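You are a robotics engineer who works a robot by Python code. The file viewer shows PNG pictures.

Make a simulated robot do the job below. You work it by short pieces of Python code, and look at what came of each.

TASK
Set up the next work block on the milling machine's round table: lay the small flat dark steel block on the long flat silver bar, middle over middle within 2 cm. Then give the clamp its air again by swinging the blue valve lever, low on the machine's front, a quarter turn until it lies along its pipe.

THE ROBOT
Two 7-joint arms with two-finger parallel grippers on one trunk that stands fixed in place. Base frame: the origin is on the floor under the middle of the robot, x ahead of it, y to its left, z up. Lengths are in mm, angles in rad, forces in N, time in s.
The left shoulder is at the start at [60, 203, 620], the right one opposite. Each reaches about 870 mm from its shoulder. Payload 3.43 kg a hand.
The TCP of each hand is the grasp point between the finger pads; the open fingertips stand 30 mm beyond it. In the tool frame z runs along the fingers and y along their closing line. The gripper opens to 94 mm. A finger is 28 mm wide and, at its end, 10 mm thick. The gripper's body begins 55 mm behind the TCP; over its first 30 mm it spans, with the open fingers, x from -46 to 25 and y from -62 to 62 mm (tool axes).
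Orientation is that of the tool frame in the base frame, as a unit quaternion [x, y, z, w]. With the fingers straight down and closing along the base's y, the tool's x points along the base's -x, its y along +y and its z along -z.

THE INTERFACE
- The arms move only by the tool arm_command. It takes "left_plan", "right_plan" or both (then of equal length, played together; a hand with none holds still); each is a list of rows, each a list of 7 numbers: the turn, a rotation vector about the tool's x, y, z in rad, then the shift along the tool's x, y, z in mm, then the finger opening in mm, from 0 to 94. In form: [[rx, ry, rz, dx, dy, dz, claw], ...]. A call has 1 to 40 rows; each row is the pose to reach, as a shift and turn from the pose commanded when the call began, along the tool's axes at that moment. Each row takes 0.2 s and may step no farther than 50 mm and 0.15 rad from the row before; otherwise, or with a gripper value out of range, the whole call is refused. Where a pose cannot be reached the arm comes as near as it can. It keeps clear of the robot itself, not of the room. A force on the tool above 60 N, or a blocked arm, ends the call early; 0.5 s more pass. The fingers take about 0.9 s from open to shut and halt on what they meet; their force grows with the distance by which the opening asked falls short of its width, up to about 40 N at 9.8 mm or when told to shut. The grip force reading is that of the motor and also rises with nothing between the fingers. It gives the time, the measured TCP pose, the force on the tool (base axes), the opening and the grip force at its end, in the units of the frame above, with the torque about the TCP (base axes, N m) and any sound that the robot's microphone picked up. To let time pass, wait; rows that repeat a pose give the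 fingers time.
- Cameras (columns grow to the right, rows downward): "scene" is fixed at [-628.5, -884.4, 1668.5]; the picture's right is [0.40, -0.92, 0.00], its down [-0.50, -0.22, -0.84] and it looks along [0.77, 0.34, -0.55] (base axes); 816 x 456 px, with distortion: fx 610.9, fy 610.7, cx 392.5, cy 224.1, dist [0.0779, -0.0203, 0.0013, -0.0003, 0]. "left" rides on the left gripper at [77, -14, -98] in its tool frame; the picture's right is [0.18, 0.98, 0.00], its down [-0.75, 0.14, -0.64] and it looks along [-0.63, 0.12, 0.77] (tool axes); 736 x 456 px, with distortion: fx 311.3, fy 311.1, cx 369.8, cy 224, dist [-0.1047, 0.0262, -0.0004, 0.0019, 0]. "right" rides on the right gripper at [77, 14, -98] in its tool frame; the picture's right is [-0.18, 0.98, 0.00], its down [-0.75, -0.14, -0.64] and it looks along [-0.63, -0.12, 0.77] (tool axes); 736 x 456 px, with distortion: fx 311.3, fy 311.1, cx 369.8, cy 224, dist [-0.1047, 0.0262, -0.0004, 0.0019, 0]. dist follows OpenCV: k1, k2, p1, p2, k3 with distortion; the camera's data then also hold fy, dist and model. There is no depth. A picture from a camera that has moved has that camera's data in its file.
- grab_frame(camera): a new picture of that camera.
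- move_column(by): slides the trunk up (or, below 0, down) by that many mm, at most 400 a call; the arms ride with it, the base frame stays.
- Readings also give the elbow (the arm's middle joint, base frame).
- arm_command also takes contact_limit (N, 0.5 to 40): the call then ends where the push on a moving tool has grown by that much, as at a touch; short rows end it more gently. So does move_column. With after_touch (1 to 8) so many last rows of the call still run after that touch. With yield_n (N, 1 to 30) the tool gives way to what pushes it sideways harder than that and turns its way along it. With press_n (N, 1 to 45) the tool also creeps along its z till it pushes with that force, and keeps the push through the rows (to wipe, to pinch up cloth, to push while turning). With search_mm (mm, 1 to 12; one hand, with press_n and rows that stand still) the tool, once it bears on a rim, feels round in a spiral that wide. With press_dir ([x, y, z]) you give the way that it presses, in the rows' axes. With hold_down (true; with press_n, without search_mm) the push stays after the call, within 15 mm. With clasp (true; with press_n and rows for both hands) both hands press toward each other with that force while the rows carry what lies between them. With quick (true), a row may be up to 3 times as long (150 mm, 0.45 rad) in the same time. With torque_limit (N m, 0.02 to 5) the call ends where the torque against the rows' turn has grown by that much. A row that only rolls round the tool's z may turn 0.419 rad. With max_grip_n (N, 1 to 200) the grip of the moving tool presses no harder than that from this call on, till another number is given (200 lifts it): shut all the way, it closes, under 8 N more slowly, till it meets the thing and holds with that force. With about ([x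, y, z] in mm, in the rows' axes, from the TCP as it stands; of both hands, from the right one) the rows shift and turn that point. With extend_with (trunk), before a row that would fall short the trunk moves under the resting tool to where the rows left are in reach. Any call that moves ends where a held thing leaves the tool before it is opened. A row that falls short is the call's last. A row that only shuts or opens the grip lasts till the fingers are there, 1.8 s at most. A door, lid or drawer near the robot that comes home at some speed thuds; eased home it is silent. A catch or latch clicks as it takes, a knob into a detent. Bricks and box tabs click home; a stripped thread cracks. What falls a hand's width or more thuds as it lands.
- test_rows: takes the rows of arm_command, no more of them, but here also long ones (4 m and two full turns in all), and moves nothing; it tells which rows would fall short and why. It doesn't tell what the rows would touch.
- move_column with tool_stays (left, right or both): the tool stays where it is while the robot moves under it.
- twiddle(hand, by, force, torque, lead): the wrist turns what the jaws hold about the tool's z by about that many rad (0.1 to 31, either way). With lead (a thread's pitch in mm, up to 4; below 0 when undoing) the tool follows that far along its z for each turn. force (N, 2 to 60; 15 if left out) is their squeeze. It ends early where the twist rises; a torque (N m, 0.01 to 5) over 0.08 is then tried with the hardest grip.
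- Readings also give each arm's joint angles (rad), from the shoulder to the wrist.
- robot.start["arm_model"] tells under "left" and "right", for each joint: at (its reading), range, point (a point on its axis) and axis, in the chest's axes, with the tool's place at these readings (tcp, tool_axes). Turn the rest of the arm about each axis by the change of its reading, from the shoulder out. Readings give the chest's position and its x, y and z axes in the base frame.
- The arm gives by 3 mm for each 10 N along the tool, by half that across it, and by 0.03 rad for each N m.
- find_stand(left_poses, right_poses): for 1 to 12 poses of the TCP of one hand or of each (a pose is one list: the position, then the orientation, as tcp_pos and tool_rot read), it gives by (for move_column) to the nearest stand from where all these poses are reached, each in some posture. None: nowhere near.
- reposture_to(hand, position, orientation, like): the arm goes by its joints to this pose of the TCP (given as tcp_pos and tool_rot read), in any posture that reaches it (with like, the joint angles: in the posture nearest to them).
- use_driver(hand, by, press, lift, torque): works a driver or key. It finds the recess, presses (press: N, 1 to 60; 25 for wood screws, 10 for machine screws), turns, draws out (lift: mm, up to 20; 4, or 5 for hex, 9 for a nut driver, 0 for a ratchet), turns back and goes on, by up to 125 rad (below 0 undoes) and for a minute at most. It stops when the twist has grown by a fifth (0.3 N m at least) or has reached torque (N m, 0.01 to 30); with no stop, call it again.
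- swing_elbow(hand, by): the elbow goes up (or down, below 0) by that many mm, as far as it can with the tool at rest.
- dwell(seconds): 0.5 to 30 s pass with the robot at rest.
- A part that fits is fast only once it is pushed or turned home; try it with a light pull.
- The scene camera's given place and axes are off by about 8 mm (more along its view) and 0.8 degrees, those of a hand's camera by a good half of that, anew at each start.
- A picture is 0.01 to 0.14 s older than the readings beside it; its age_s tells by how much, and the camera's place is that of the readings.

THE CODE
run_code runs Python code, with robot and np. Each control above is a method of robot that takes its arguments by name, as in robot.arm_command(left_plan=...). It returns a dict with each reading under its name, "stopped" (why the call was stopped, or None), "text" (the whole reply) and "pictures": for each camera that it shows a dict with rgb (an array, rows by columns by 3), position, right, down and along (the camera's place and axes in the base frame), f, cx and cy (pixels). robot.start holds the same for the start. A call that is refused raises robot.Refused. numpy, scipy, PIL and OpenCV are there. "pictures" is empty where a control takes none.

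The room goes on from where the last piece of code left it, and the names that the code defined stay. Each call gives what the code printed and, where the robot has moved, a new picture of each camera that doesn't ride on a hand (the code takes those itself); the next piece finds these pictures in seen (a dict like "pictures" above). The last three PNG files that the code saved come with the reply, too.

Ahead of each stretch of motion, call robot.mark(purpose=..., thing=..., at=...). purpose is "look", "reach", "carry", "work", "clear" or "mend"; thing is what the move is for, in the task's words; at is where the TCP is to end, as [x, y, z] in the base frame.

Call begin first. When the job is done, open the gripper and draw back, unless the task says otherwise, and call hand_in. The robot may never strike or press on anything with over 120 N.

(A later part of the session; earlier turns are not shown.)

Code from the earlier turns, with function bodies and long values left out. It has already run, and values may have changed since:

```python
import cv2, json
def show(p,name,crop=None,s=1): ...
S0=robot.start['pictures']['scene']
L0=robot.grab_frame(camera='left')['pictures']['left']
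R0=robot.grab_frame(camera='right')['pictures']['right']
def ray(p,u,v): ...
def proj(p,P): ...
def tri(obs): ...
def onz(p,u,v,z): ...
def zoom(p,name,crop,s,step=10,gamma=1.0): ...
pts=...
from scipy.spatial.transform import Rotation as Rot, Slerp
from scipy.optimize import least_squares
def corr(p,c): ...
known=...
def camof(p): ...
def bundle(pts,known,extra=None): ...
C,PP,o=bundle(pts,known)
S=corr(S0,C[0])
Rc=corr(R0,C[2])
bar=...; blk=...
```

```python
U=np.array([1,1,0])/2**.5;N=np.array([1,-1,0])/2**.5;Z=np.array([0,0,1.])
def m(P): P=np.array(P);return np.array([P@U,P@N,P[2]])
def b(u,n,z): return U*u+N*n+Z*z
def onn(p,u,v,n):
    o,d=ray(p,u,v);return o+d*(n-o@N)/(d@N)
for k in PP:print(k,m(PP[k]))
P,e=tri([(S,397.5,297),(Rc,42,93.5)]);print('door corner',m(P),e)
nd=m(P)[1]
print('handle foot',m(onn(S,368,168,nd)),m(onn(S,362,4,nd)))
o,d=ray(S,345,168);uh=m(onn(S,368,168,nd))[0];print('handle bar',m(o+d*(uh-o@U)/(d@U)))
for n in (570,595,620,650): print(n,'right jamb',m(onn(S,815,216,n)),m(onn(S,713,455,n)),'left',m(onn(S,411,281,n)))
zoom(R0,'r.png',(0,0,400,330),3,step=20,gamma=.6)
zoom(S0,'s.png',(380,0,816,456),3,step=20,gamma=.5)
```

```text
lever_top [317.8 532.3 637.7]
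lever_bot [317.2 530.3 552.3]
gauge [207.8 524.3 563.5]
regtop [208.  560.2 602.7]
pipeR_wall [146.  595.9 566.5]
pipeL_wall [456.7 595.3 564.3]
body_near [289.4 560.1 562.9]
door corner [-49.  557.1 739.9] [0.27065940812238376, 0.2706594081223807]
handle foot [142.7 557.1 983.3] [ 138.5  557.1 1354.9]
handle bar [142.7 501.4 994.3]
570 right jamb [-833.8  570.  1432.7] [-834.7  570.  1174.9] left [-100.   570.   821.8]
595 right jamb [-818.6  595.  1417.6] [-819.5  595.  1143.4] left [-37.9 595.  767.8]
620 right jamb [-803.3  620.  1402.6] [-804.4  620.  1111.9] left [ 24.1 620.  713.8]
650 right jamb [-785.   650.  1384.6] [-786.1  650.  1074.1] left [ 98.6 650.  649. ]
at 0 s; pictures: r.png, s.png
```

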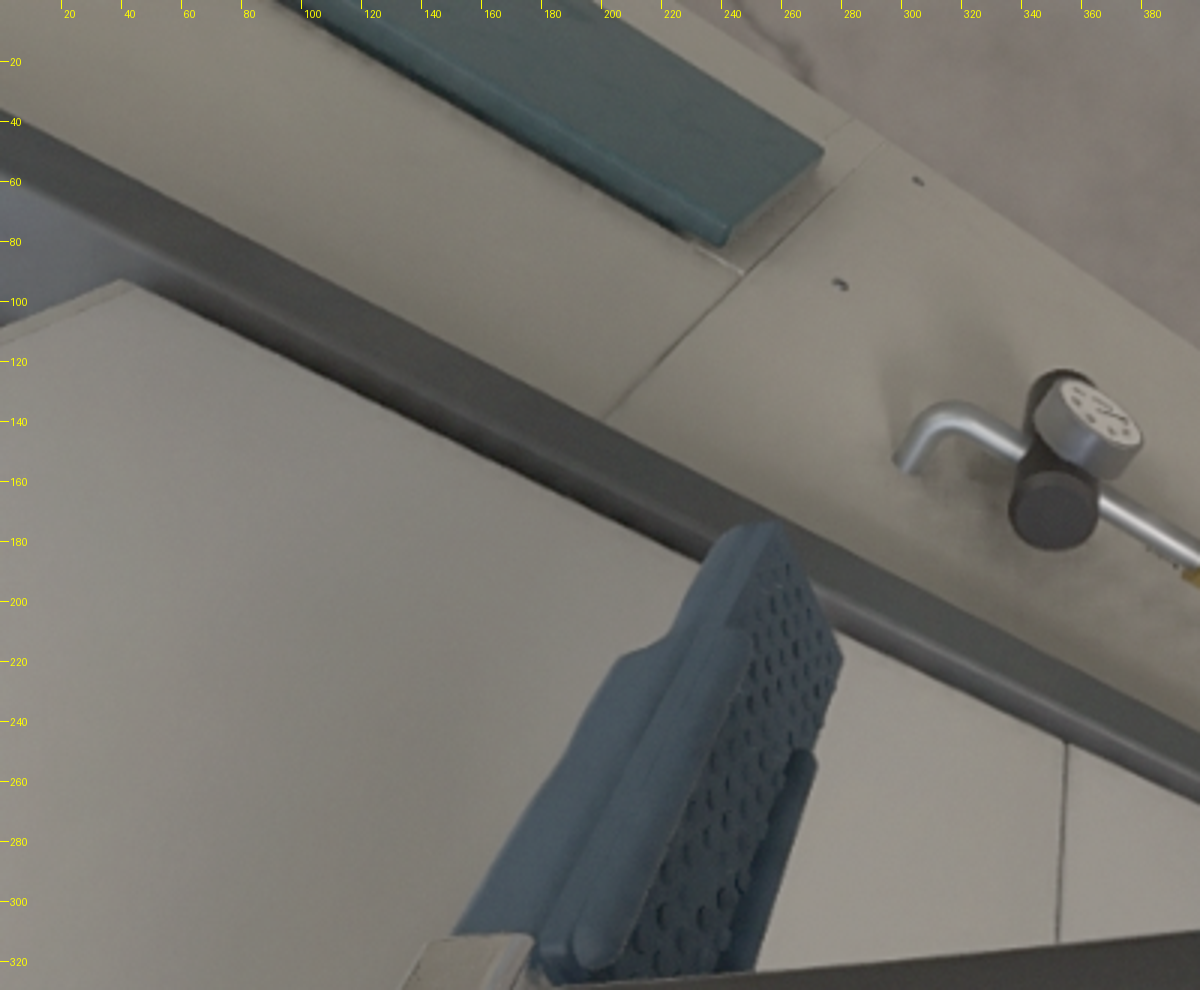

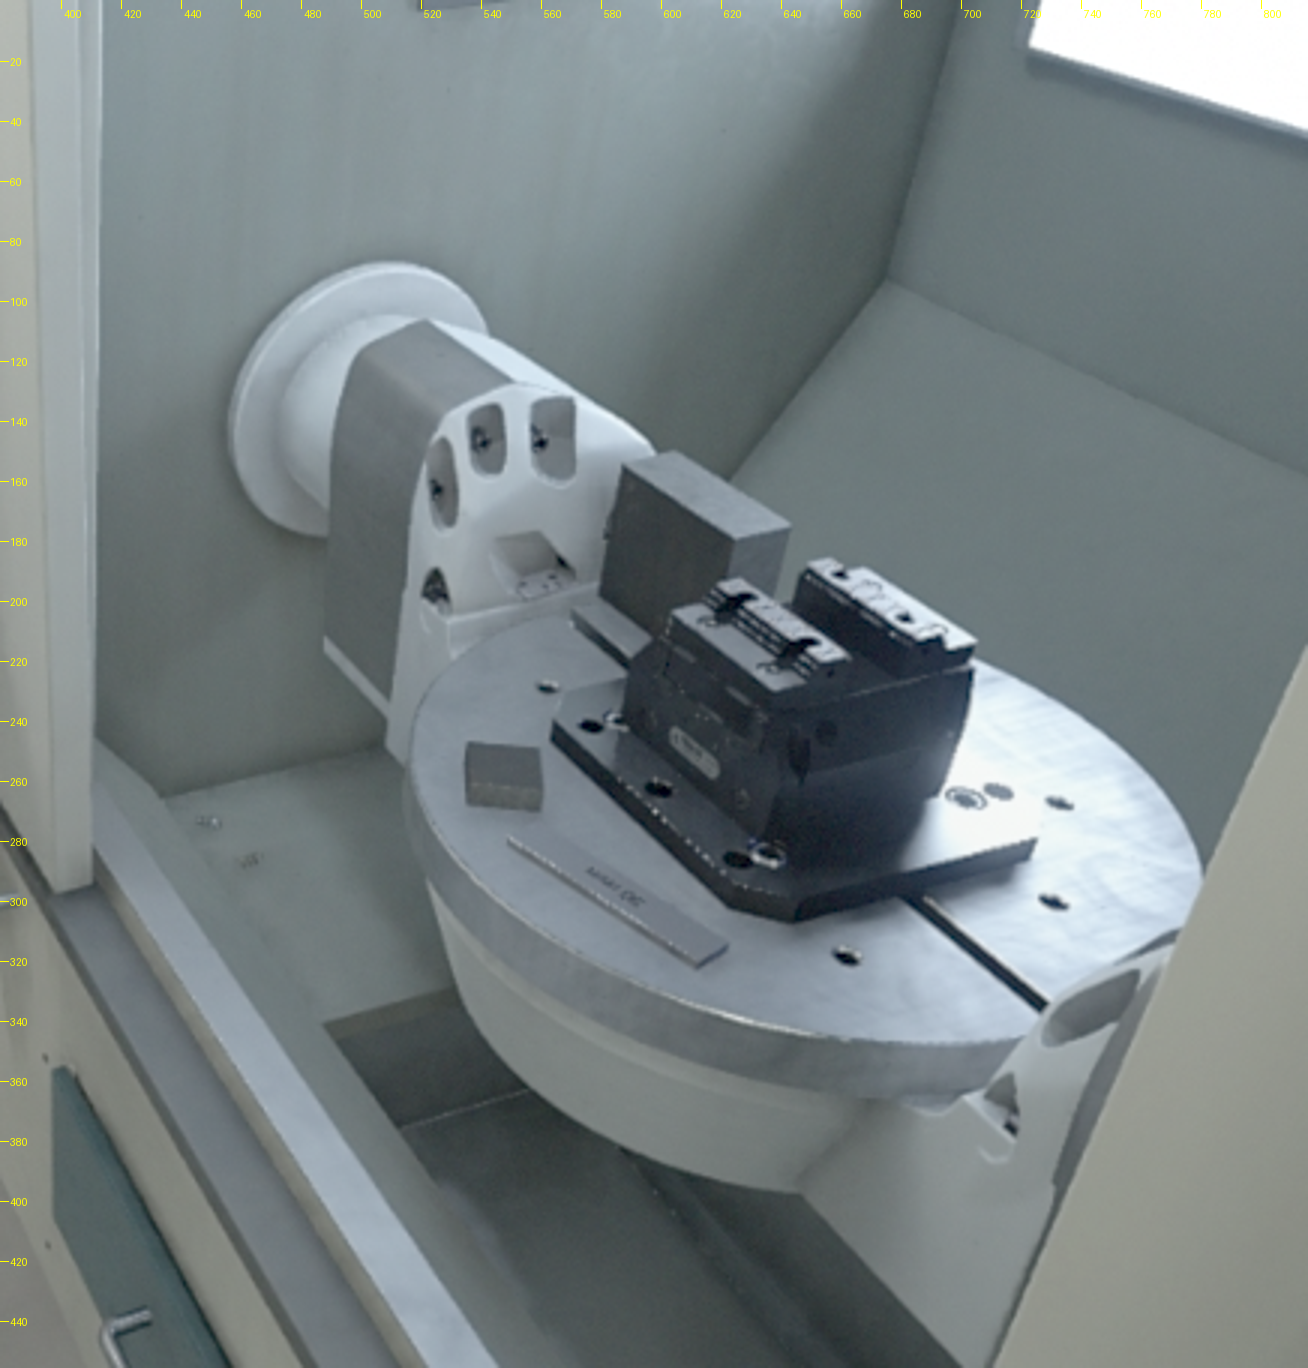

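```python
def ori(az,tilt):
    # az: heading of the fingers' lean (deg), tilt from straight down (deg)
    return Rot.from_euler('z',az,degrees=True)*Rot.from_euler('y',-tilt,degrees=True)*Rot.from_quat([0,1,0,0])
print(ori(-76,45).as_matrix().round(2).tolist())
def est(z):
    blk=np.mean([onz(S,*uv,z+20) for uv in [(535.5,246.7),(559.3,249),(560.3,262.5),(534.8,260.5)]],0)
    bar=np.mean([onz(S,*uv,z+5) for uv in [(548.7,278.3),(622.3,313.5)]],0)
    return blk,bar
for z in (840,890,930):
  blk,bar=est(z)
  for t in (25,35,40,45,50,55):
    out=[]
    for P,az,dz in ((blk,-76,0),(bar,-68,5)):
        R=ori(az,t);tcp=np.r_[P[:2],z+12+dz]-R.apply([4,0,24])
        r=robot.find_stand(right_poses=[list(tcp)+list(R.as_quat())])
        out.append(r['text'][:110].replace('\n',' '))
    print(z,t,out)
```

```text
[[-0.17, 0.97, 0.17], [0.69, 0.24, -0.69], [-0.71, 0.0, -0.71]]
840 25 ['by: None', 'by: None']
840 35 ['by: None', 'by: None']
840 40 ['by: None', 'by: None']
840 45 ['by: None', 'by: None']
840 50 ['by: None', 'by: None']
840 55 ['by: None', 'by: None']
890 25 ['by: None', 'by: None']
890 35 ['by: None', 'by: None']
890 40 ['by: None', 'by: None']
890 45 ['by: None', 'by: None']
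890 50 ['by: None', 'by: None']
890 55 ['by: None', 'by: None']
930 25 ['by: None', 'by: None']
930 35 ['by: None', 'by: None']
930 40 ['by: None', 'by: None']
930 45 ['by: None', 'by: None']
930 50 ['by: None', 'by: None']
930 55 ['by: None', 'by: None']
at 0 s; pictures: scene
```

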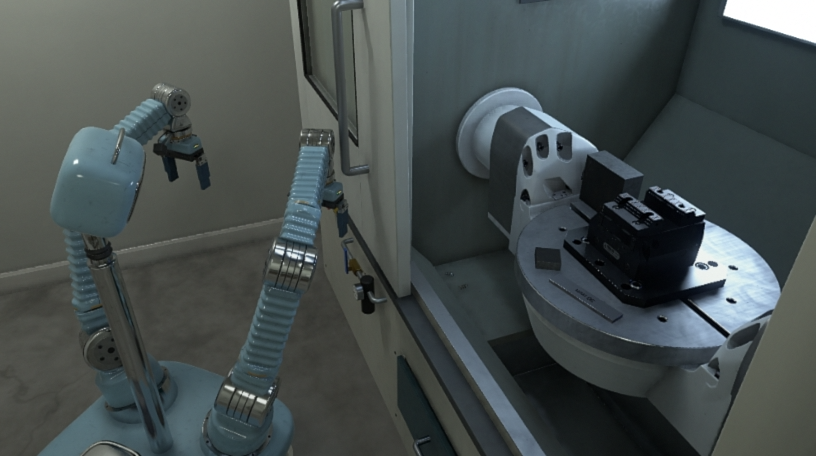

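```python
AM=robot.start['arm_model']
def fk(hand,q,chest=np.array([0.2,0.3,618.3]),full=False):
    a=AM[hand];R=np.eye(3);t=np.zeros(3);P=[];AX=[]
    for i in range(7):
        p=np.array(a['point'][i]);ax=np.array(a['axis'][i]);ax=ax/np.linalg.norm(ax)
        P.append(R@p+t+chest);AX.append(R@ax)
        Ri=cv2.Rodrigues(ax*(q[i]-a['at'][i]))[0]
        t=t+R@(p-Ri@p);R=R@Ri
    T=R@np.array(a['tcp'])+t+chest;O=R@np.array(a['tool_axes']).T
    return (T,O,np.array(P),np.array(AX)) if full else (T,O)
T,O,P,AX=fk('right',AM['right']['at'],full=True);print(T,P,np.linalg.norm(P[3]-P[1]),np.linalg.norm(P[5]-P[3]))
for q4 in (0.035,.2,.4,.6):
    q=list(AM['right']['at']);q[3]=q4;P=fk('right',q,full=True)[2];print(q4,np.linalg.norm(P[5]-P[1]))
cur={'right':(np.array(robot.start['right_tcp_pos']),Rot.from_quat(robot.start['right_tool_rot'])),'left':(np.array(robot.start['left_tcp_pos']),Rot.from_quat(robot.start['left_tool_rot']))}
def rows(hand,poses):
    p0,R0_=cur[hand]
    return [list(map(float,np.r_[(R0_.inv()*R).as_rotvec(),R0_.inv().apply(np.array(p)-p0),g])) for p,R,g in poses]
for z in (840,890,930):
  blk,bar=est(z)
  for t in (45,55,65,75):
    for P,az,dz in ((blk,-76,0),(bar,-65,5)):
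        R=ori(az,t);tcp=np.r_[P[:2],z+12+dz]-R.apply([4,0,24])
        w=tcp-R.apply([0,0,205])
        r=robot.find_stand(right_poses=[list(tcp)+list(R.as_quat())])
        print(z,t,az,tcp,'wrist dist at +75: %.0f'%np.linalg.norm(w-[59,-202.5,694.5]),r['text'])
blk,bar=est(890);R=ori(-76,50);tcp=np.r_[blk[:2],902]-R.apply([4,0,24])
print(robot.test_rows(right_plan=rows('right',[(b(-220,450,950),ori(-60,30),94),(tcp,R,94)]))['text'])
```

```text
[ 421.3 -202.4  859.6] [[  59.3 -147.   467.4]
 [  59.  -202.5  619.5]
 [  73.7 -234.6  716.2]
 [ 140.6 -293.3  942.3]
 [ 227.2 -274.8 1003.7]
 [ 420.7 -202.5 1064.6]
 [ 420.9 -202.5  994.6]] 345.11308291631013 318.8384230295966
0.035 661.086068899294
0.2 663.9148775581813
0.4 661.2989623279084
0.6 652.0861082379606
840 45 -76 [ 492.5 -716.4  871.8] wrist dist at +75: 634 by: None
840 45 -65 [ 402.1 -813.2  876.8] wrist dist at +75: 645 by: None
840 55 -76 [ 491.7 -713.3  869. ] wrist dist at +75: 600 by: None
840 55 -65 [ 400.7 -810.3  874. ] wrist dist at +75: 608 by: None
840 65 -76 [ 491.  -710.7  865.8] wrist dist at +75: 569 by: 0.0
840 65 -65 [ 399.6 -807.8  870.8] wrist dist at +75: 573 by: 0.0
840 75 -76 [ 490.5 -708.7  862.1] wrist dist at +75: 543 by: 0.0
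840 75 -65 [ 398.7 -805.9  867.1] wrist dist at +75: 544 by: 0.0
890 45 -76 [ 422.7 -726.   921.8] wrist dist at +75: 627 by: None
890 45 -65 [ 338.9 -816.7  926.8] wrist dist at +75: 651 by: None
890 55 -76 [ 421.9 -722.8  919. ] wrist dist at +75: 590 by: None
890 55 -65 [ 337.5 -813.8  924. ] wrist dist at +75: 612 by: None
890 65 -76 [ 421.2 -720.2  915.8] wrist dist at +75: 556 by: 0.0
890 65 -65 [ 336.4 -811.4  920.8] wrist dist at +75: 576 by: 0.0
890 75 -76 [ 420.7 -718.2  912.1] wrist dist at +75: 526 by: 0.0
890 75 -65 [ 335.5 -809.5  917.1] wrist dist at +75: 544 by: 0.0
930 45 -76 [ 366.8 -733.6  961.8] wrist dist at +75: 630 by: None
930 45 -65 [ 288.3 -819.6  966.8] wrist dist at +75: 662 by: None
930 55 -76 [ 366.1 -730.5  959. ] wrist dist at +75: 592 by: None
930 55 -65 [ 287.  -816.7  964. ] wrist dist at +75: 623 by: None
930 65 -76 [ 365.4 -727.9  955.8] wrist dist at +75: 555 by: 0.0
930 65 -65 [ 285.8 -814.2  960.8] wrist dist at +75: 586 by: None
930 75 -76 [ 364.9 -725.8  952.1] wrist dist at +75: 522 by: 0.0
930 75 -65 [ 284.9 -812.3  957.1] wrist dist at +75: 552 by: 0.0
every row is in reach
at 0 s; pictures: scene
```

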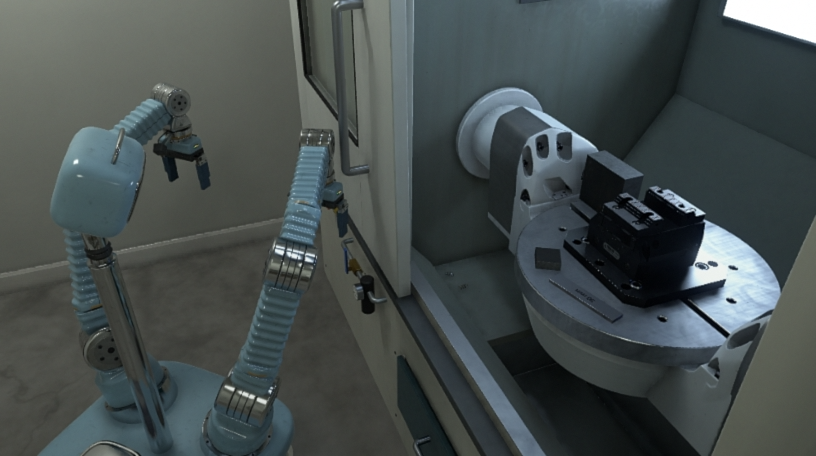

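```python
for z in (840,890,930):
  blk,bar=est(z)
  for t in (45,50,55,60):
    R1=ori(-76,t);t1=np.r_[blk[:2],z+12]-R1.apply([4,0,24])
    R2=ori(-65,t);t2=np.r_[bar[:2],z+17]-R2.apply([4,0,24])
    print(z,t,robot.test_rows(right_plan=rows('right',[(b(-220,450,950),ori(-60,30),94),(t1+Z*20,R1,94),(t1,R1,94),(t2+Z*20,R2,94),(t2,R2,94)]))['text'])
```

```text
840 45 right hand would fall short: row 2, 3, 4, 5 (row 2: the arm is stretched; short by 46.0 mm and 0.035 rad; the last pose is in reach with the trunk moved by 50.0 mm; with extend_with the robot looks for a place from which the rows are in reach)
840 50 right hand would fall short: row 2, 4 (row 2: the arm is stretched; short by 14.0 mm and 0.017 rad; the last pose is in reach with the trunk moved by 50.0 mm; with extend_with the robot looks for a place from which the rows are in reach)
840 55 every row is in reach
840 60 every row is in reach
890 45 right hand would fall short: row 2, 3, 4, 5 (row 2: the arm is stretched; short by 45.0 mm and 0.052 rad; the last pose is in reach with the trunk moved by 50.0 mm; with extend_with the robot looks for a place from which the rows are in reach)
890 50 right hand would fall short: row 2, 4, 5 (row 2: the arm is stretched; short by 13.0 mm and 0.017 rad; the last pose is in reach with the trunk moved by 50.0 mm; with extend_with the robot looks for a place from which the rows are in reach)
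890 55 right hand would fall short: row 4 (row 4: the arm is stretched; short by 12.0 mm and 0.017 rad; another posture of the arm reaches the last pose; with extend_with the robot looks for a place from which the rows are in reach)
890 60 every row is in reach
930 45 right hand would fall short: row 2, 3, 4, 5 (row 2: the arm is stretched; short by 54.0 mm and 0.052 rad; no clear posture reaches the last pose from here; it does with the tool turned by [-0.471, -0.227, 0.0] rad about the base axes; with extend_with the robot looks for a place from which the rows are in reach)
930 50 right hand would fall short: row 2, 4, 5 (row 2: the arm is stretched; short by 25.0 mm and 0.035 rad; the last pose is in reach with the trunk moved by 50.0 mm; with extend_with the robot looks for a place from which the rows are in reach)
930 55 right hand would fall short: row 4, 5 (row 4: the arm is stretched; short by 55.0 mm and 0.087 rad; the last pose is in reach with the trunk moved by 50.0 mm; with extend_with the robot looks for a place from which the rows are in reach)
930 60 right hand would fall short: row 4 (row 4: the arm is stretched; short by 9.0 mm and 0.017 rad; another posture of the arm reaches the last pose; with extend_with the robot looks for a place from which the rows are in reach)
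at 0 s; pictures: scene
```

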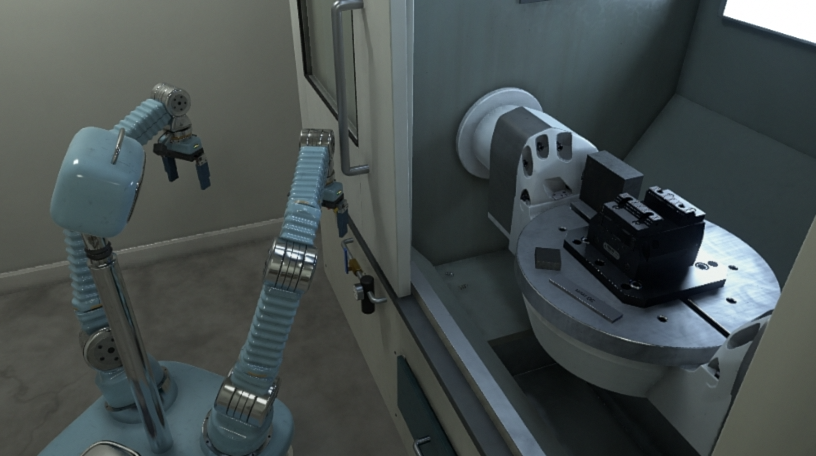

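```python
from scipy.interpolate import CubicSpline, PchipInterpolator
from scipy.spatial.transform import RotationSpline
def path(hand,wps,g0,vmax=40,wmax=.12,n=None,ease=.25):
    p0,r0=cur[hand]
    P=np.array([p0]+[w[0] for w in wps]);Rs=Rot.concatenate([r0]+[w[1] for w in wps]);G=[g0]+[w[2] for w in wps]
    d=[max(np.linalg.norm(P[i+1]-P[i])/vmax,(Rs[i].inv()*Rs[i+1]).magnitude()/wmax,1e-3) for i in range(len(wps))]
    s=np.r_[0,np.cumsum(d)]
    fp=PchipInterpolator(s,np.array([m(p) for p in P]));fr=RotationSpline(s,Rs) if len(s)>2 else Slerp(s,Rs)
    ss=np.linspace(0,s[-1],400);pp=fp(ss);rr=fr(ss)
    c=np.r_[0,np.cumsum(np.maximum(np.linalg.norm(np.diff(pp,axis=0),axis=1)/vmax,(rr[:-1].inv()*rr[1:]).magnitude()/wmax))]
    if n is None:n=int(np.ceil(c[-1]/(1-ease)))
    tt=np.linspace(0,1,1001);v=np.minimum(1,np.minimum(tt,1-tt)/max(ease,1e-6));f=np.cumsum(v);f=(f-f[0])/(f[-1]-f[0])
    si=np.interp(np.interp(np.arange(1,n+1)/n,tt,f)*c[-1],c,ss)
    return [(b(*fp(x)),fr(x),float(np.interp(x,s,G))) for x in si]
log=[]
def brief(r):
    print('stopped:',r['stopped']);print(r['text'])
def go(right=None,left=None,**kw):
    a={}
    if right:a['right_plan']=rows('right',right)
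    if left:a['left_plan']=rows('left',left)
    r=robot.arm_command(**a,**kw);log.append(r)
    for h,pl in(('right',right),('left',left)):
        if pl:
            if r['stopped'] or 'yield_n' in kw: cur[h]=(np.array(r[h+'_tcp_pos']),Rot.from_quat(r[h+'_tool_rot']))
            else: cur[h]=(np.array(pl[-1][0]),pl[-1][1])
    brief(r);return r
HB=np.array([[x,y,z] for x in(-46,25) for y in(-62,62) for z in(-55,-110)]+[[x,y,30] for x in(-14,14) for y in(-57,57)]+[[100,40,-100],[100,-10,-100]])
pl=path('right',[(b(95,405,862),ori(-12,3),94),(b(-70,425,890),ori(-45,22),90),(b(-205,600,935),ori(-76,50),82)],94)
for p,R,g in pl:
    H=np.array([m(x) for x in R.apply(HB)+p]);w=m(p-R.apply([0,0,205]))
    dd=min(np.hypot(max(-49-h[0],0),max(557-h[1],0)) for h in H)
    print(m(p),'wrist',w,'door %.0f'%dd,'handle: hand %.0f wrist %.0f'%(min(np.linalg.norm([h[0]-142,h[1]-501,max(0,985-h[2])]) for h in H),np.hypot(w[0]-142,w[1]-501)))
print(robot.test_rows(right_plan=rows('right',pl))['text'])
```

```text
[153.6 440.6 857.3] wrist [ 153.5  440.5 1062.3] door 40 handle: hand 24 wrist 62
[144.  432.8 857.9] wrist [ 142.9  431.4 1062.9] door 49 handle: hand 22 wrist 70
[128.  420.  859.1] wrist [ 125.4  416.5 1064. ] door 63 handle: hand 38 wrist 86
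[104.1 406.5 861.1] wrist [  99.2  399.2 1065.9] door 79 handle: hand 71 wrist 110
[ 74.5 405.3 864.3] wrist [  66.7  391.5 1068.7] door 85 handle: hand 93 wrist 133
[ 43.8 407.  868.4] wrist [  33.7  383.7 1071.9] door 90 handle: hand 93 wrist 160
[ 14.  409.9 873.1] wrist [   2.9  375.1 1074.8] door 95 handle: hand 104 wrist 188
[-14.7 413.8 878.3] wrist [ -24.8  366.1 1077.4] door 102 handle: hand 120 wrist 215
[-42.1 418.7 883.8] wrist [ -48.8  357.2 1079.2] door 117 handle: hand 139 wrist 239
[-67.9 424.5 889.5] wrist [ -68.5  348.9 1080. ] door 109 handle: hand 160 wrist 260
[-92.4 434.7 895.6] wrist [ -84.   345.5 1080. ] door 92 handle: hand 180 wrist 274
[-116.1  453.5  902.1] wrist [ -96.3  351.9 1079. ] door 69 handle: hand 200 wrist 281
[-138.7  479.6  909.1] wrist [-105.7  367.1 1077.3] door 55 handle: hand 214 wrist 282
[-159.8  511.   916.3] wrist [-112.9  389.6 1074.7] door 57 handle: hand 219 wrist 278
[-177.5  542.2  923.1] wrist [-117.9  414.6 1072. ] door 59 handle: hand 225 wrist 274
[-190.1  567.3  928.3] wrist [-120.9  436.  1069.7] door 61 handle: hand 232 wrist 271
[-198.5  585.4  932. ] wrist [-122.8  452.1 1068.1] door 54 handle: hand 240 wrist 269
[-203.4  596.4  934.3] wrist [-123.8  462.1 1067.1] door 52 handle: hand 245 wrist 269
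[-205.  600.  935.] wrist [-124.1  465.4 1066.8] door 52 handle: hand 246 wrist 268
every row is in reach
at 0 s; pictures: scene
```

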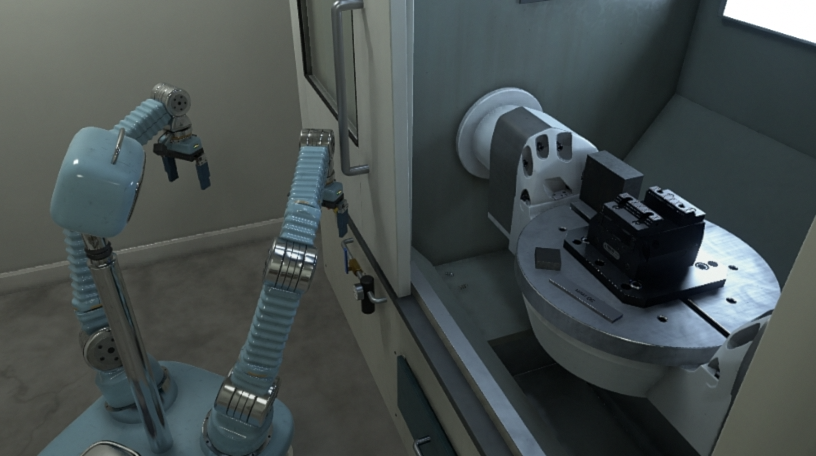

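```python
pl=path('right',[(b(112,400,858),ori(-8,2),94),(b(-75,420,885),ori(-45,22),90),(b(-205,610,920),ori(-76,50),82)],94)
t=robot.test_rows(right_plan=rows('right',pl))['text'];print(t)
assert t.startswith('every')
robot.mark(purpose='reach',thing='small flat dark steel block',at=[float(x) for x in b(-205,610,990)])
r=go(right=pl)
if not r['stopped']:
    R1=robot.grab_frame(camera='right')['pictures']['right'];R1['cam']='right'
    up=r['trunk travel left (down, up)'][1]
    r=robot.move_column(by=float(up-3));brief(r)
    for h in cur: cur[h]=(np.array(r[h+'_tcp_pos']),Rot.from_quat(r[h+'_tool_rot']))
    R2=robot.grab_frame(camera='right')['pictures']['right'];R2['cam']='right'
    zoom(R1,'l.png',(0,0,736,456),2,step=50,gamma=.7)
    zoom(R2,'r.png',(0,0,736,456),2,step=50,gamma=.7)
```

```text
every row is in reach
stopped: None
t: 5.2
left_tcp_pos: [422.9, 202.5, 896.5]
left_tool_rot: [0.0, 1.0, 0.0, -0.001]
left_wrist_force: [1.1, 0.4, 0.3]
left_moment: [-0.01, 0.0, -0.02]
left_finger_gap: 94.0
left_grip_force: 0.0
left_joint angles: [-0.536, 0.209, -0.143, 1.07, -0.319, 1.984, 0.281]
left_elbow: [157.0, 267.5, 942.9]
right_tcp_pos: [285.1, -576.1, 922.5]
right_tool_rot: [0.557, 0.715, -0.26, 0.333]
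right_wrist_force: [-0.4, 0.6, -0.9]
right_moment: [0.01, 0.02, -0.02]
right_finger_gap: 83.0
right_grip_force: 0.0
right_joint angles: [0.169, -0.363, -0.073, 1.555, -1.087, 1.318, 0.956]
right_elbow: [-25.7, -306.1, 935.3]
right joints allow a turn about the tool's z of: [2.094, -4.014]
trunk travel left (down, up): [-175.0, 75.0]
chest position: [-0.2, -0.0, 618.3]
chest axes: [[1.0, 0.0, -0.0012], [0.0, 1.0, 0.0006], [0.0012, -0.0006, 1.0]]
stopped: None
t: 6.6
left_tcp_pos: [425.1, 202.2, 968.8]
left_tool_rot: [0.0, 1.0, 0.0, -0.001]
left_wrist_force: [0.3, 0.6, 0.4]
left_moment: [-0.02, 0.0, 0.01]
left_finger_gap: 94.0
left_grip_force: 0.0
left_joint angles: [-0.532, 0.209, -0.141, 1.072, -0.321, 1.981, 0.283]
left_elbow: [154.1, 270.6, 1018.5]
right_tcp_pos: [283.9, -575.3, 992.7]
right_tool_rot: [0.557, 0.715, -0.26, 0.333]
right_wrist_force: [-0.3, 0.8, 0.4]
right_moment: [-0.02, -0.03, -0.07]
right_finger_gap: 83.0
right_grip_force: 0.1
right_joint angles: [0.143, -0.367, -0.089, 1.559, -1.1, 1.328, 0.962]
right_elbow: [-26.8, -310.6, 1007.8]
trunk travel left (down, up): [-247.0, 3.0]
chest position: [1.9, -0.3, 690.0]
chest axes: [[1.0, 0.0, -0.0013], [0.0, 1.0, 0.0006], [0.0013, -0.0006, 1.0]]
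at 7 s; pictures: scene, l.png, r.png
```

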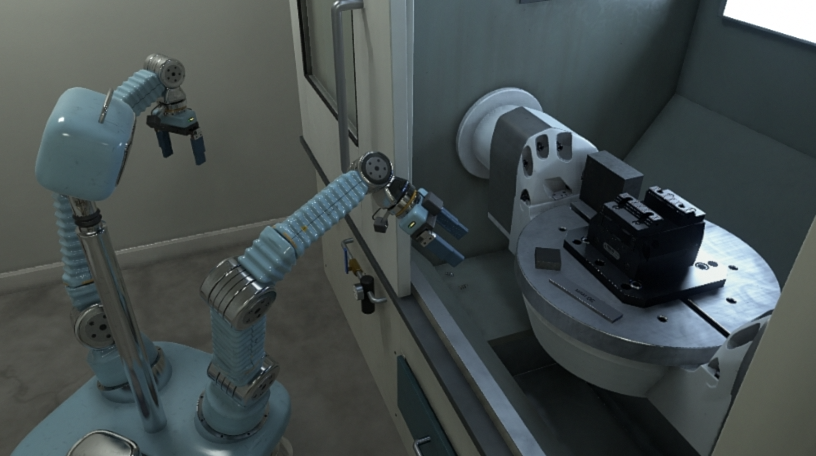

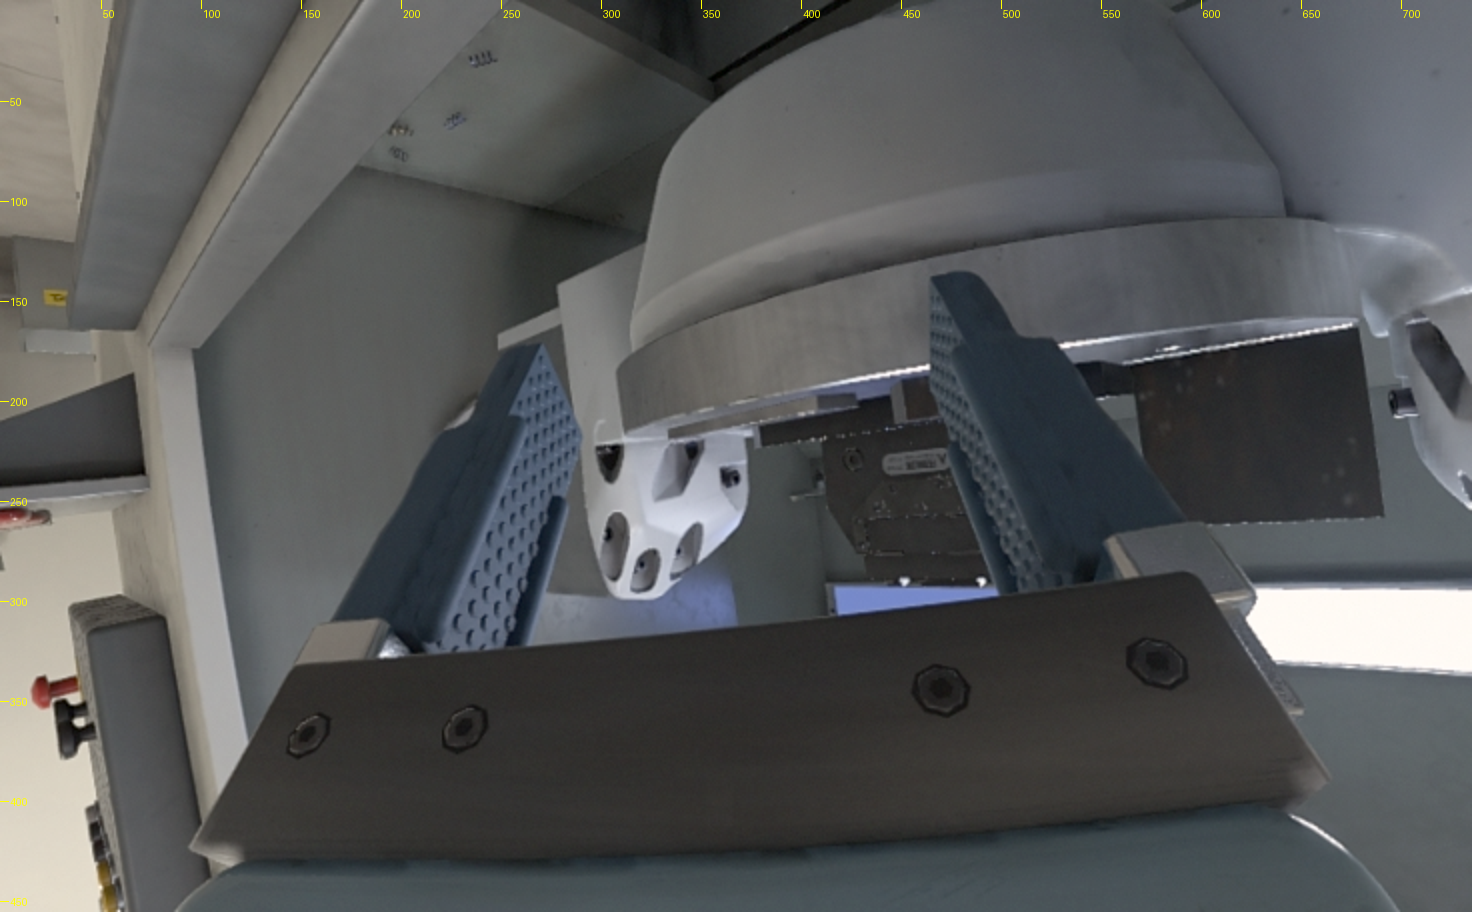

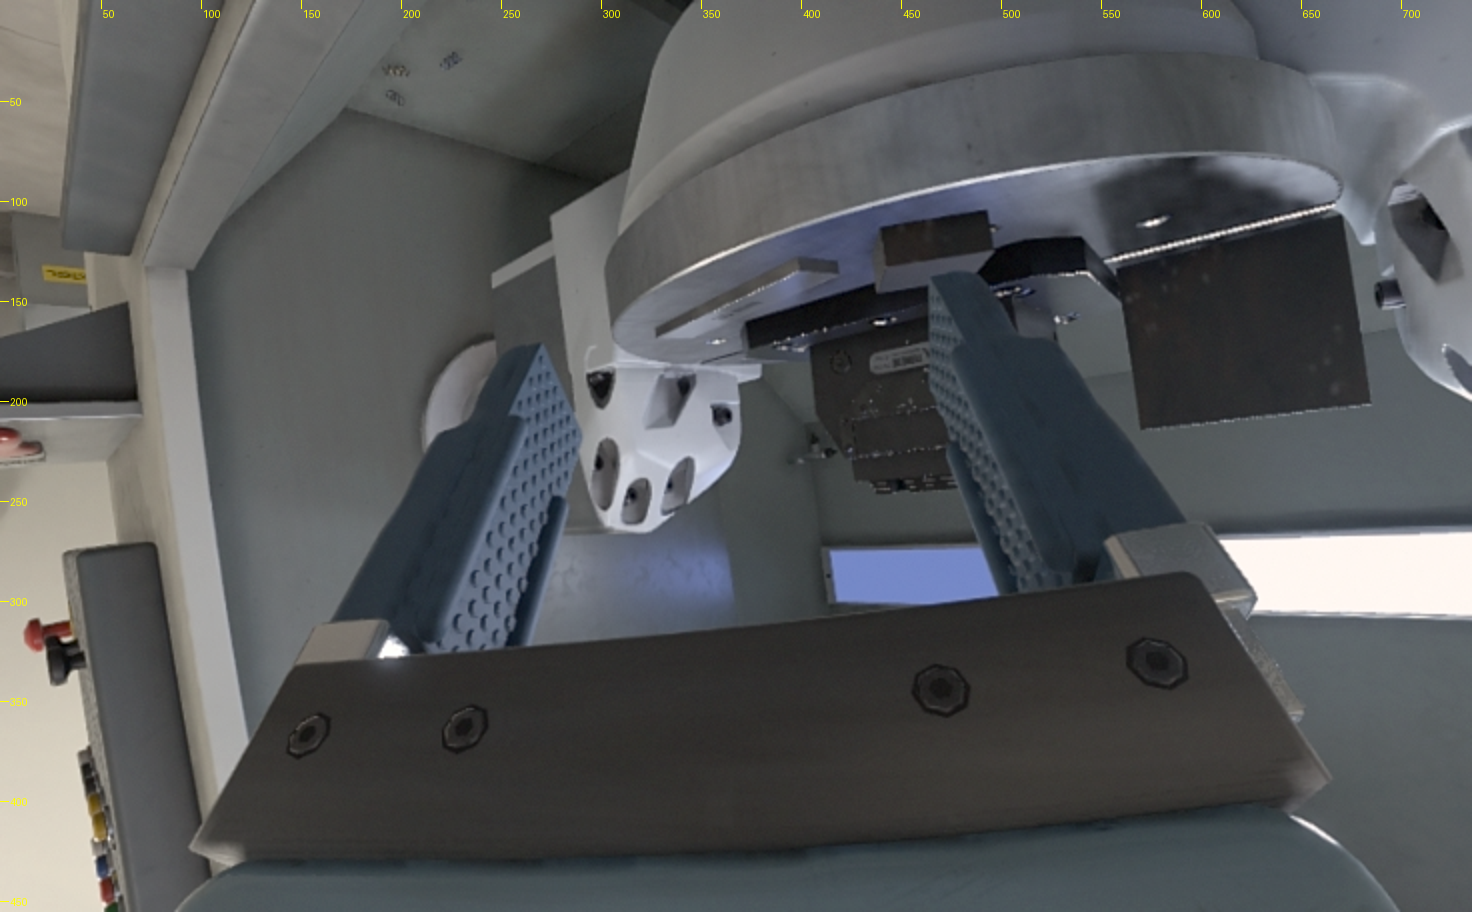

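```python
S2=seen['scene']
zoom(R2,'r.png',(320,85,510,185),8,gamma=.6)
zoom(R1,'l.png',(320,160,510,250),8,gamma=.6)
zoom(S2,'s.png',(350,140,480,280),8,gamma=.6)
```

```text
at 7 s; pictures: r.png, l.png, s.png
```

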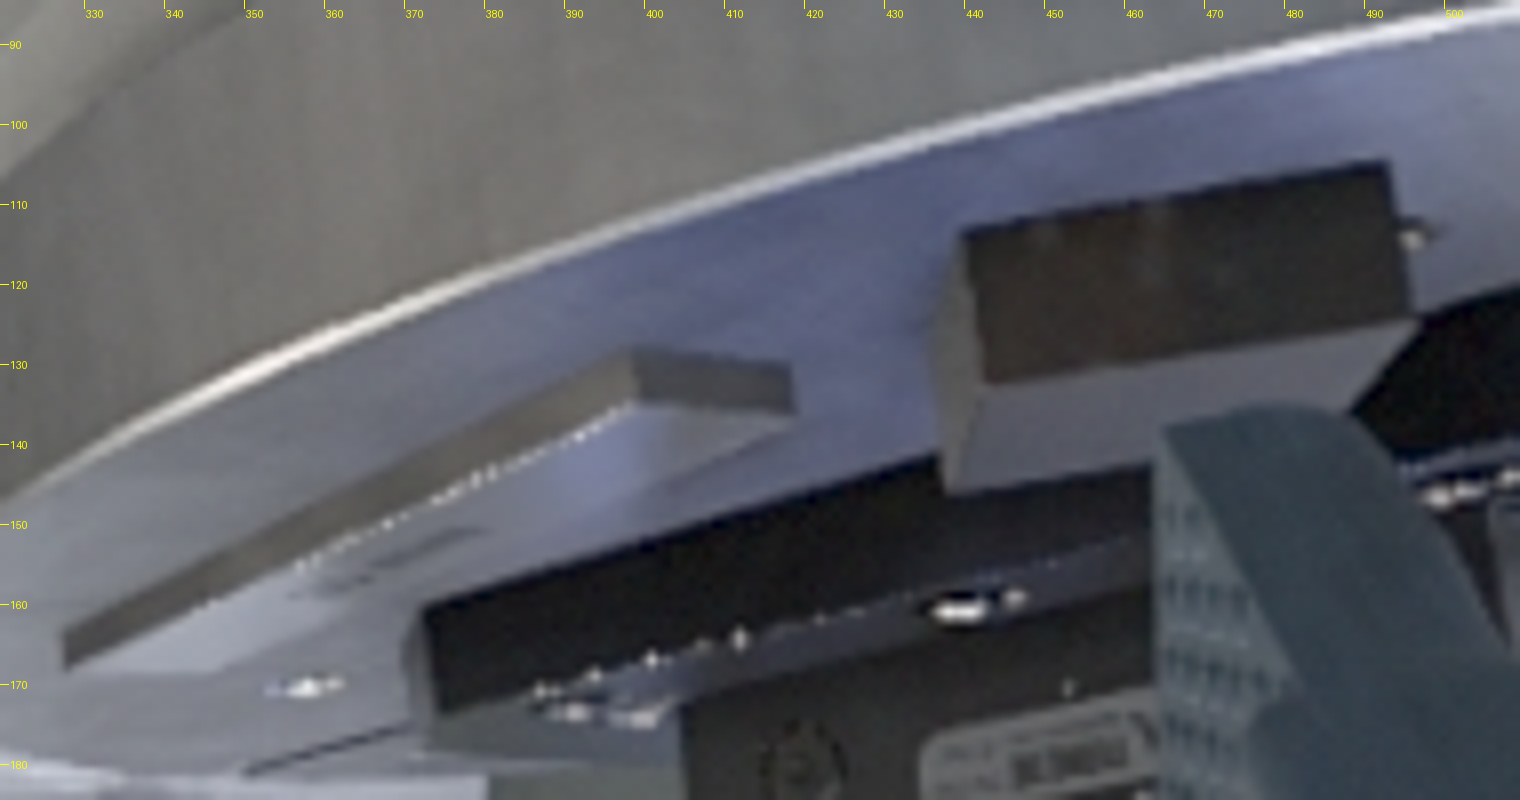

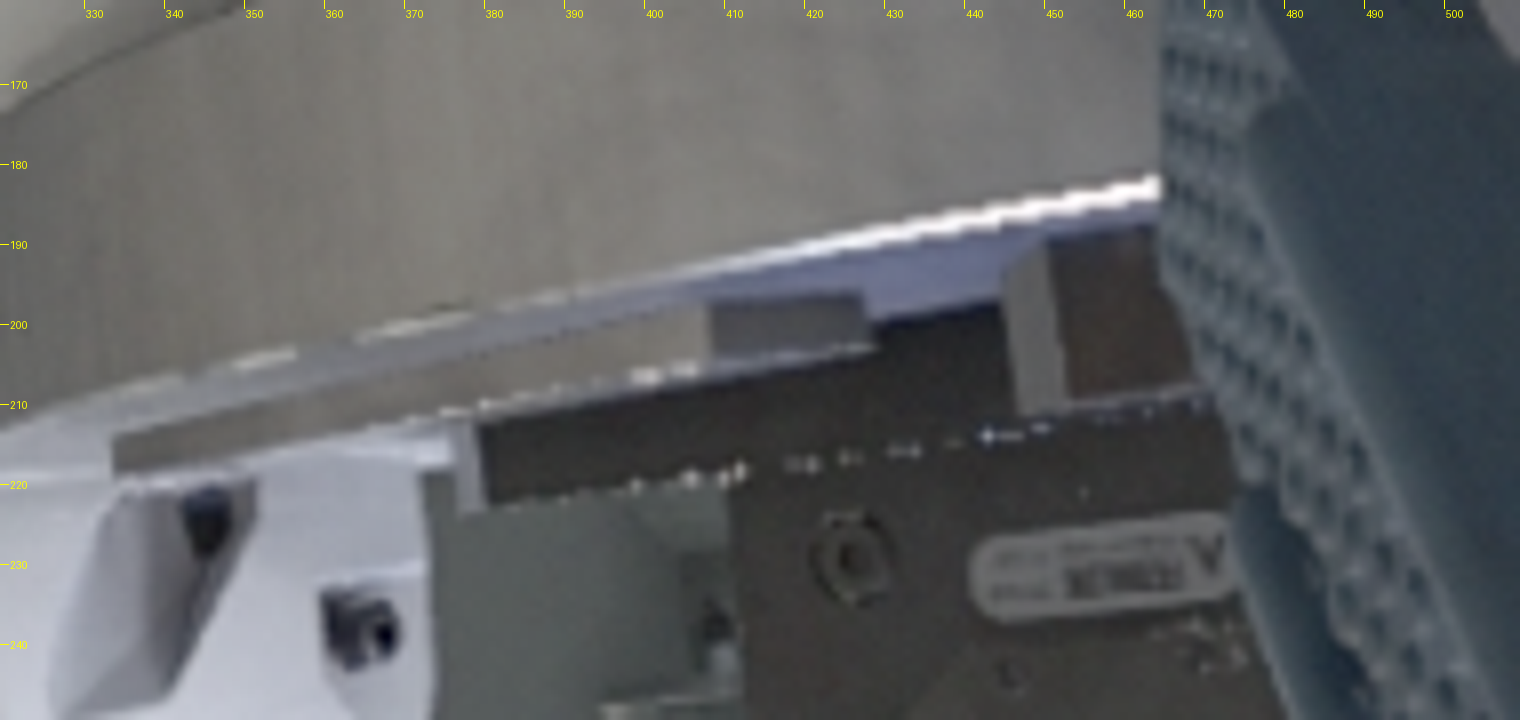

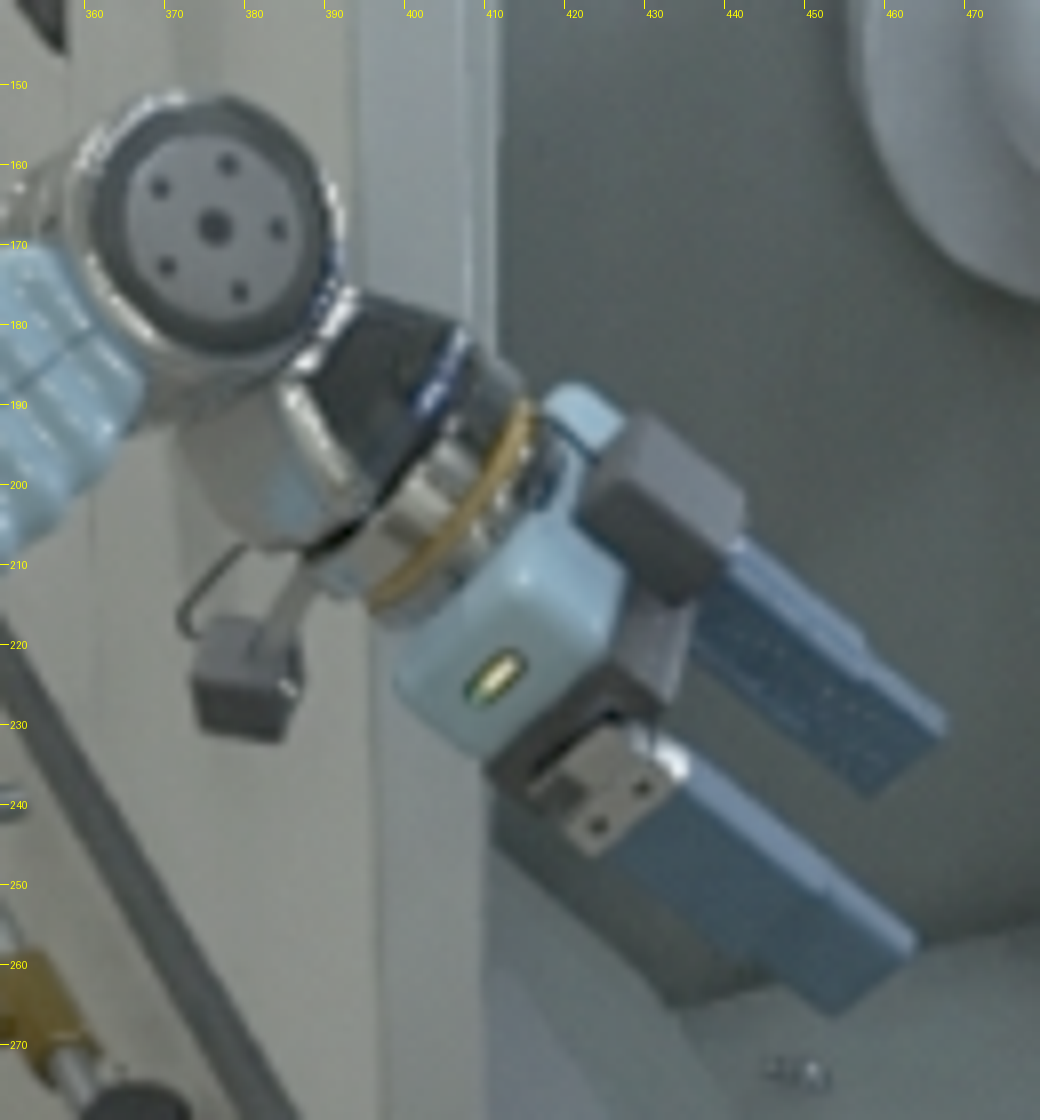

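```python
def avg(cam,n=6):
    ps=[robot.grab_frame(camera=cam)['pictures'][cam] for _ in range(n)]
    p=dict(ps[-1]);p['rgb']=np.mean([q['rgb'] for q in ps],0).round().astype(np.uint8);p['cam']=cam
    return p
S2=avg('scene')
q=dict(S2);q['rgb']=np.clip((S2['rgb'].astype(float)-20)*2.2,0,255).astype(np.uint8)
zoom(q,'s.png',(525,238,630,330),12,step=5)
```

```text
at 7 s; pictures: s.png
```

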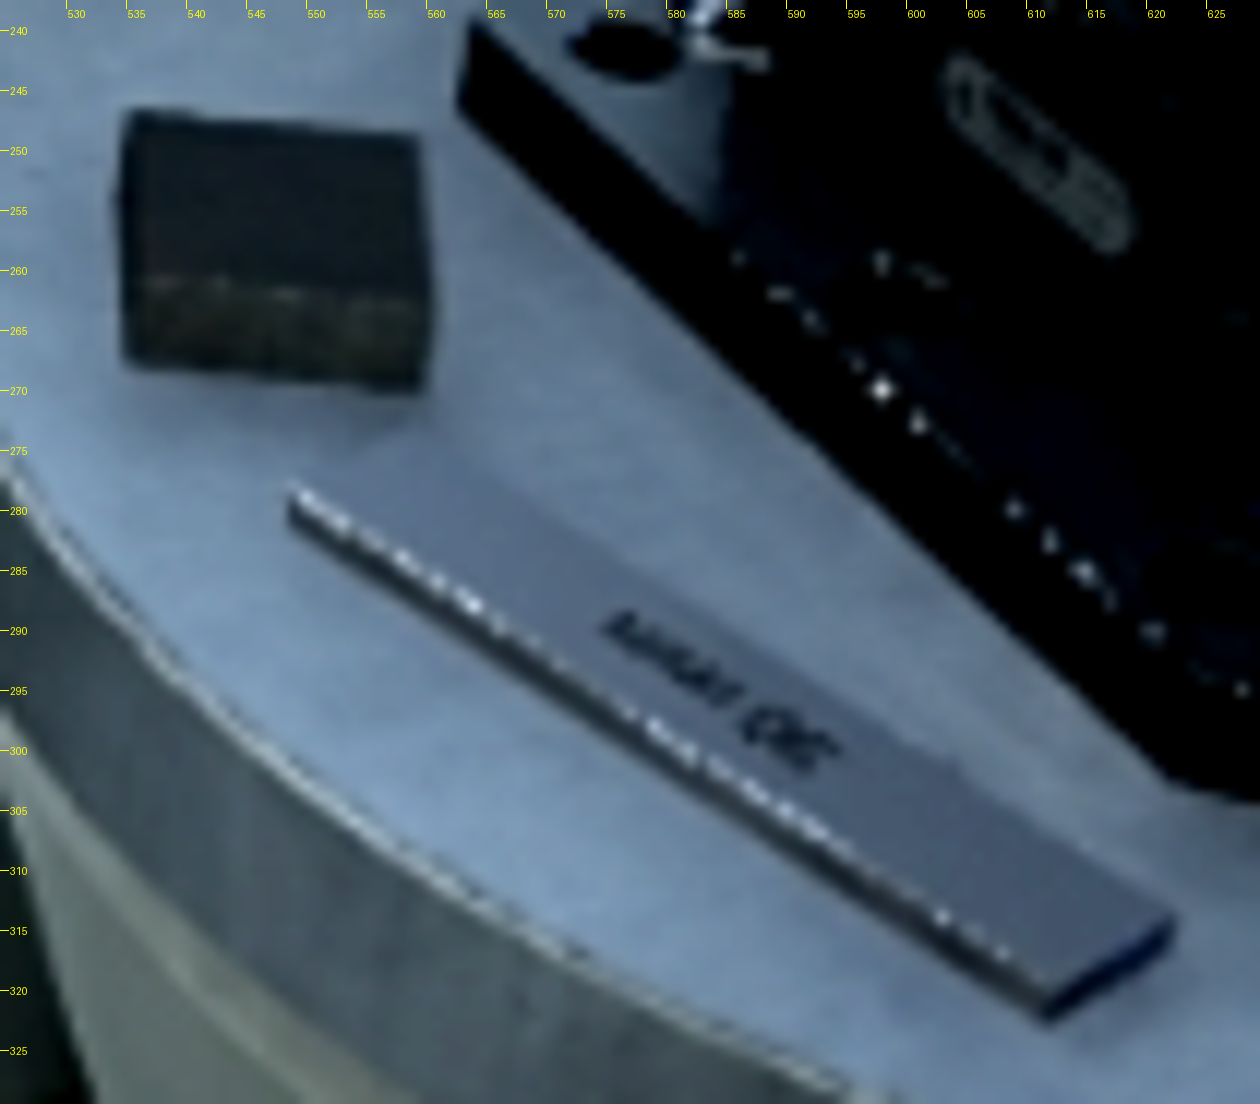

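```python
pts.update({
'bA':[(S0,534.9,260.3),(R2,442.2,132.6),(R1,452.7,210.3)],
'bA0':[(S0,534.7,267.9),(R2,439.6,113.3),(R1,450.3,189.4)],
'bB':[(S0,535.2,246.6),(R2,496.5,124)],
'bD':[(S0,560.7,262.4),(R2,437.7,146.3),(R1,446.5,211.5)],
'r1':[(S0,548.7,278),(R2,399,134.5),(R1,408.3,205)],
'r10':[(S0,548.4,281),(R2,398.3,127.6),(R1,407.7,197.3)],
'r2':[(S0,611.9,320.2),(R2,327.6,168.2),(R1,333.8,219)],
'r3':[(S0,622.5,313.5),(R2,347,168)],
'hole':[(S0,661.8,318.2),(R2,357.5,170.3)],
'hole2':[(S0,562,228.5),(R2,576,110.5)],
'bigtop':[(S0,586.5,154.5),(R2,685,201.5),(R1,691.5,258)],
'doorc':[(S0,397.5,297),(R0,42,93.5)],
})
p,Rr=cur['right']
known2=known+[(p+Rr.apply([0,41.5,30]),(463,235),.8),(p+Rr.apply([0,-49,30]),(458.8,262.3),1.)]
C,PP,o=bundle(pts,known2)
print(np.degrees(C[:,:3]).round(2).tolist(),C[:,3:],o.cost);print(o.fun)
for k in PP:print(k,PP[k],m(PP[k]))
S=corr(S0,C[0]);Rc2=corr(R2,C[2])
for y in(-41.5,41.5):
    for x in (11,-11): print(x,y,proj(Rc2,p+Rr.apply([x,y,30])),proj(R2,p+Rr.apply([x,y,30])))
zoom(R2,'r.png',(220,120,540,260),5,gamma=.6)
```

```text
[[-0.24, -1.29, 0.17], [-0.04, -0.1, -0.16], [-0.25, 0.02, -0.57]] [[ 0.7  5.5 -1.8]
 [-1.2  1.1 -0.4]
 [ 3.4 -4.1  4.1]] 21.230541844366854
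[-0.4 -1.9  0.3  0.1  0.9 -0.2 -0.1 -0.3 -0.5 -0.3  0.3 -0.1 -0.7  0.1
 -1.7  1.  -1.2  1.2 -0.1  0.6 -0.5  0.3  0.3  0.3 -1.2 -1.2  0.1 -0.3
  0.2 -0.5  0.3 -0.9  1.2 -1.9  0.4  1.   0.2  0.7 -0.   0.5 -0.  -0.1
  0.1  0.3 -0.5  0.2  0.1 -0.1 -0.2  0.3 -0.2  0.4 -0.1 -0.   0.1  0.2
 -0.  -0.3  0.   0.3 -0.2 -0.4  0.6 -0.6  0.1 -0.4 -0.1  0.1 -0.   0.1
  0.1  0.1 -0.1  0.1  0.1 -0.  -0.3  0.2 -0.9  0.7  1.  -0.6 -0.1 -0.1
 -0.9  0.3  0.9 -0.3 -0.   0.1  0.   0.   0.   0.3 -0.8  0.1  0.9  0.1
 -0.4  0.3 -0.7  0.9  0.8 -0.8 -0.3  0.2 -0.6  0.6  0.7 -0.5  0.  -0.2
 -0.7  0.3  0.6 -0.4  0.2 -0.7 -0.4 -0.4  0.  -0.1 -0.  -0.  -0.   0.
  0.   0.   0.1 -0.1 -1.2 -0.3  1.2  0.3  0.6 -0.6  0.1 -0.3]
lever_top [ 600.8 -150.6  636.3] [318.3 531.3 636.3]
lever_bot [ 599.4 -149.9  550.8] [317.8 529.8 550.8]
gauge [ 518.2 -223.1  562.2] [208.7 524.1 562.2]
regtop [ 543.5 -247.9  601.7] [209.  559.7 601.7]
pipeR_wall [ 526.3 -317.3  564.6] [147.8 596.5 564.6]
pipeL_wall [743.4 -96.5 562.6] [457.4 593.9 562.6]
body_near [ 600.9 -190.4  561.7] [290.2 559.5 561.7]
bA [ 382.5 -722.9  917.1] [-240.7  781.7  917.1]
bA0 [ 383.6 -724.7  898.1] [-241.2  783.7  898.1]
bB [ 431.9 -712.1  915.6] [-198.2  808.9  915.6]
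bD [ 395.6 -771.8  917.3] [-266.   825.5  917.3]
r1 [ 351.7 -758.7  905.4] [-287.8  785.2  905.4]
r10 [ 352.2 -759.1  897.9] [-287.8  785.8  897.9]
r2 [ 278.4 -887.5  905.7] [-430.7  824.4  905.7]
r3 [ 306.8 -902.2  904.7] [-421.1  854.9  904.7]
hole [ 329.  -966.9  898.3] [-451.   916.3  898.3]
hole2 [ 551.1 -744.9  896.4] [-137.   916.4  896.4]
bigtop [ 698.4 -753.3 1012.7] [ -38.9 1026.5 1012.7]
doorc [ 361.8 -428.1  737.3] [-46.8 558.6 737.3]
11 -41.5 [[269.7 179.3]] [[279.4 174. ]]
-11 -41.5 [[285.9 216. ]] [[294.7 210.3]]
11 41.5 [[453.2 150.5]] [[457.7 144.1]]
-11 41.5 [[453.8 192.5]] [[458.3 185.4]]
at 7 s; pictures: r.png
```

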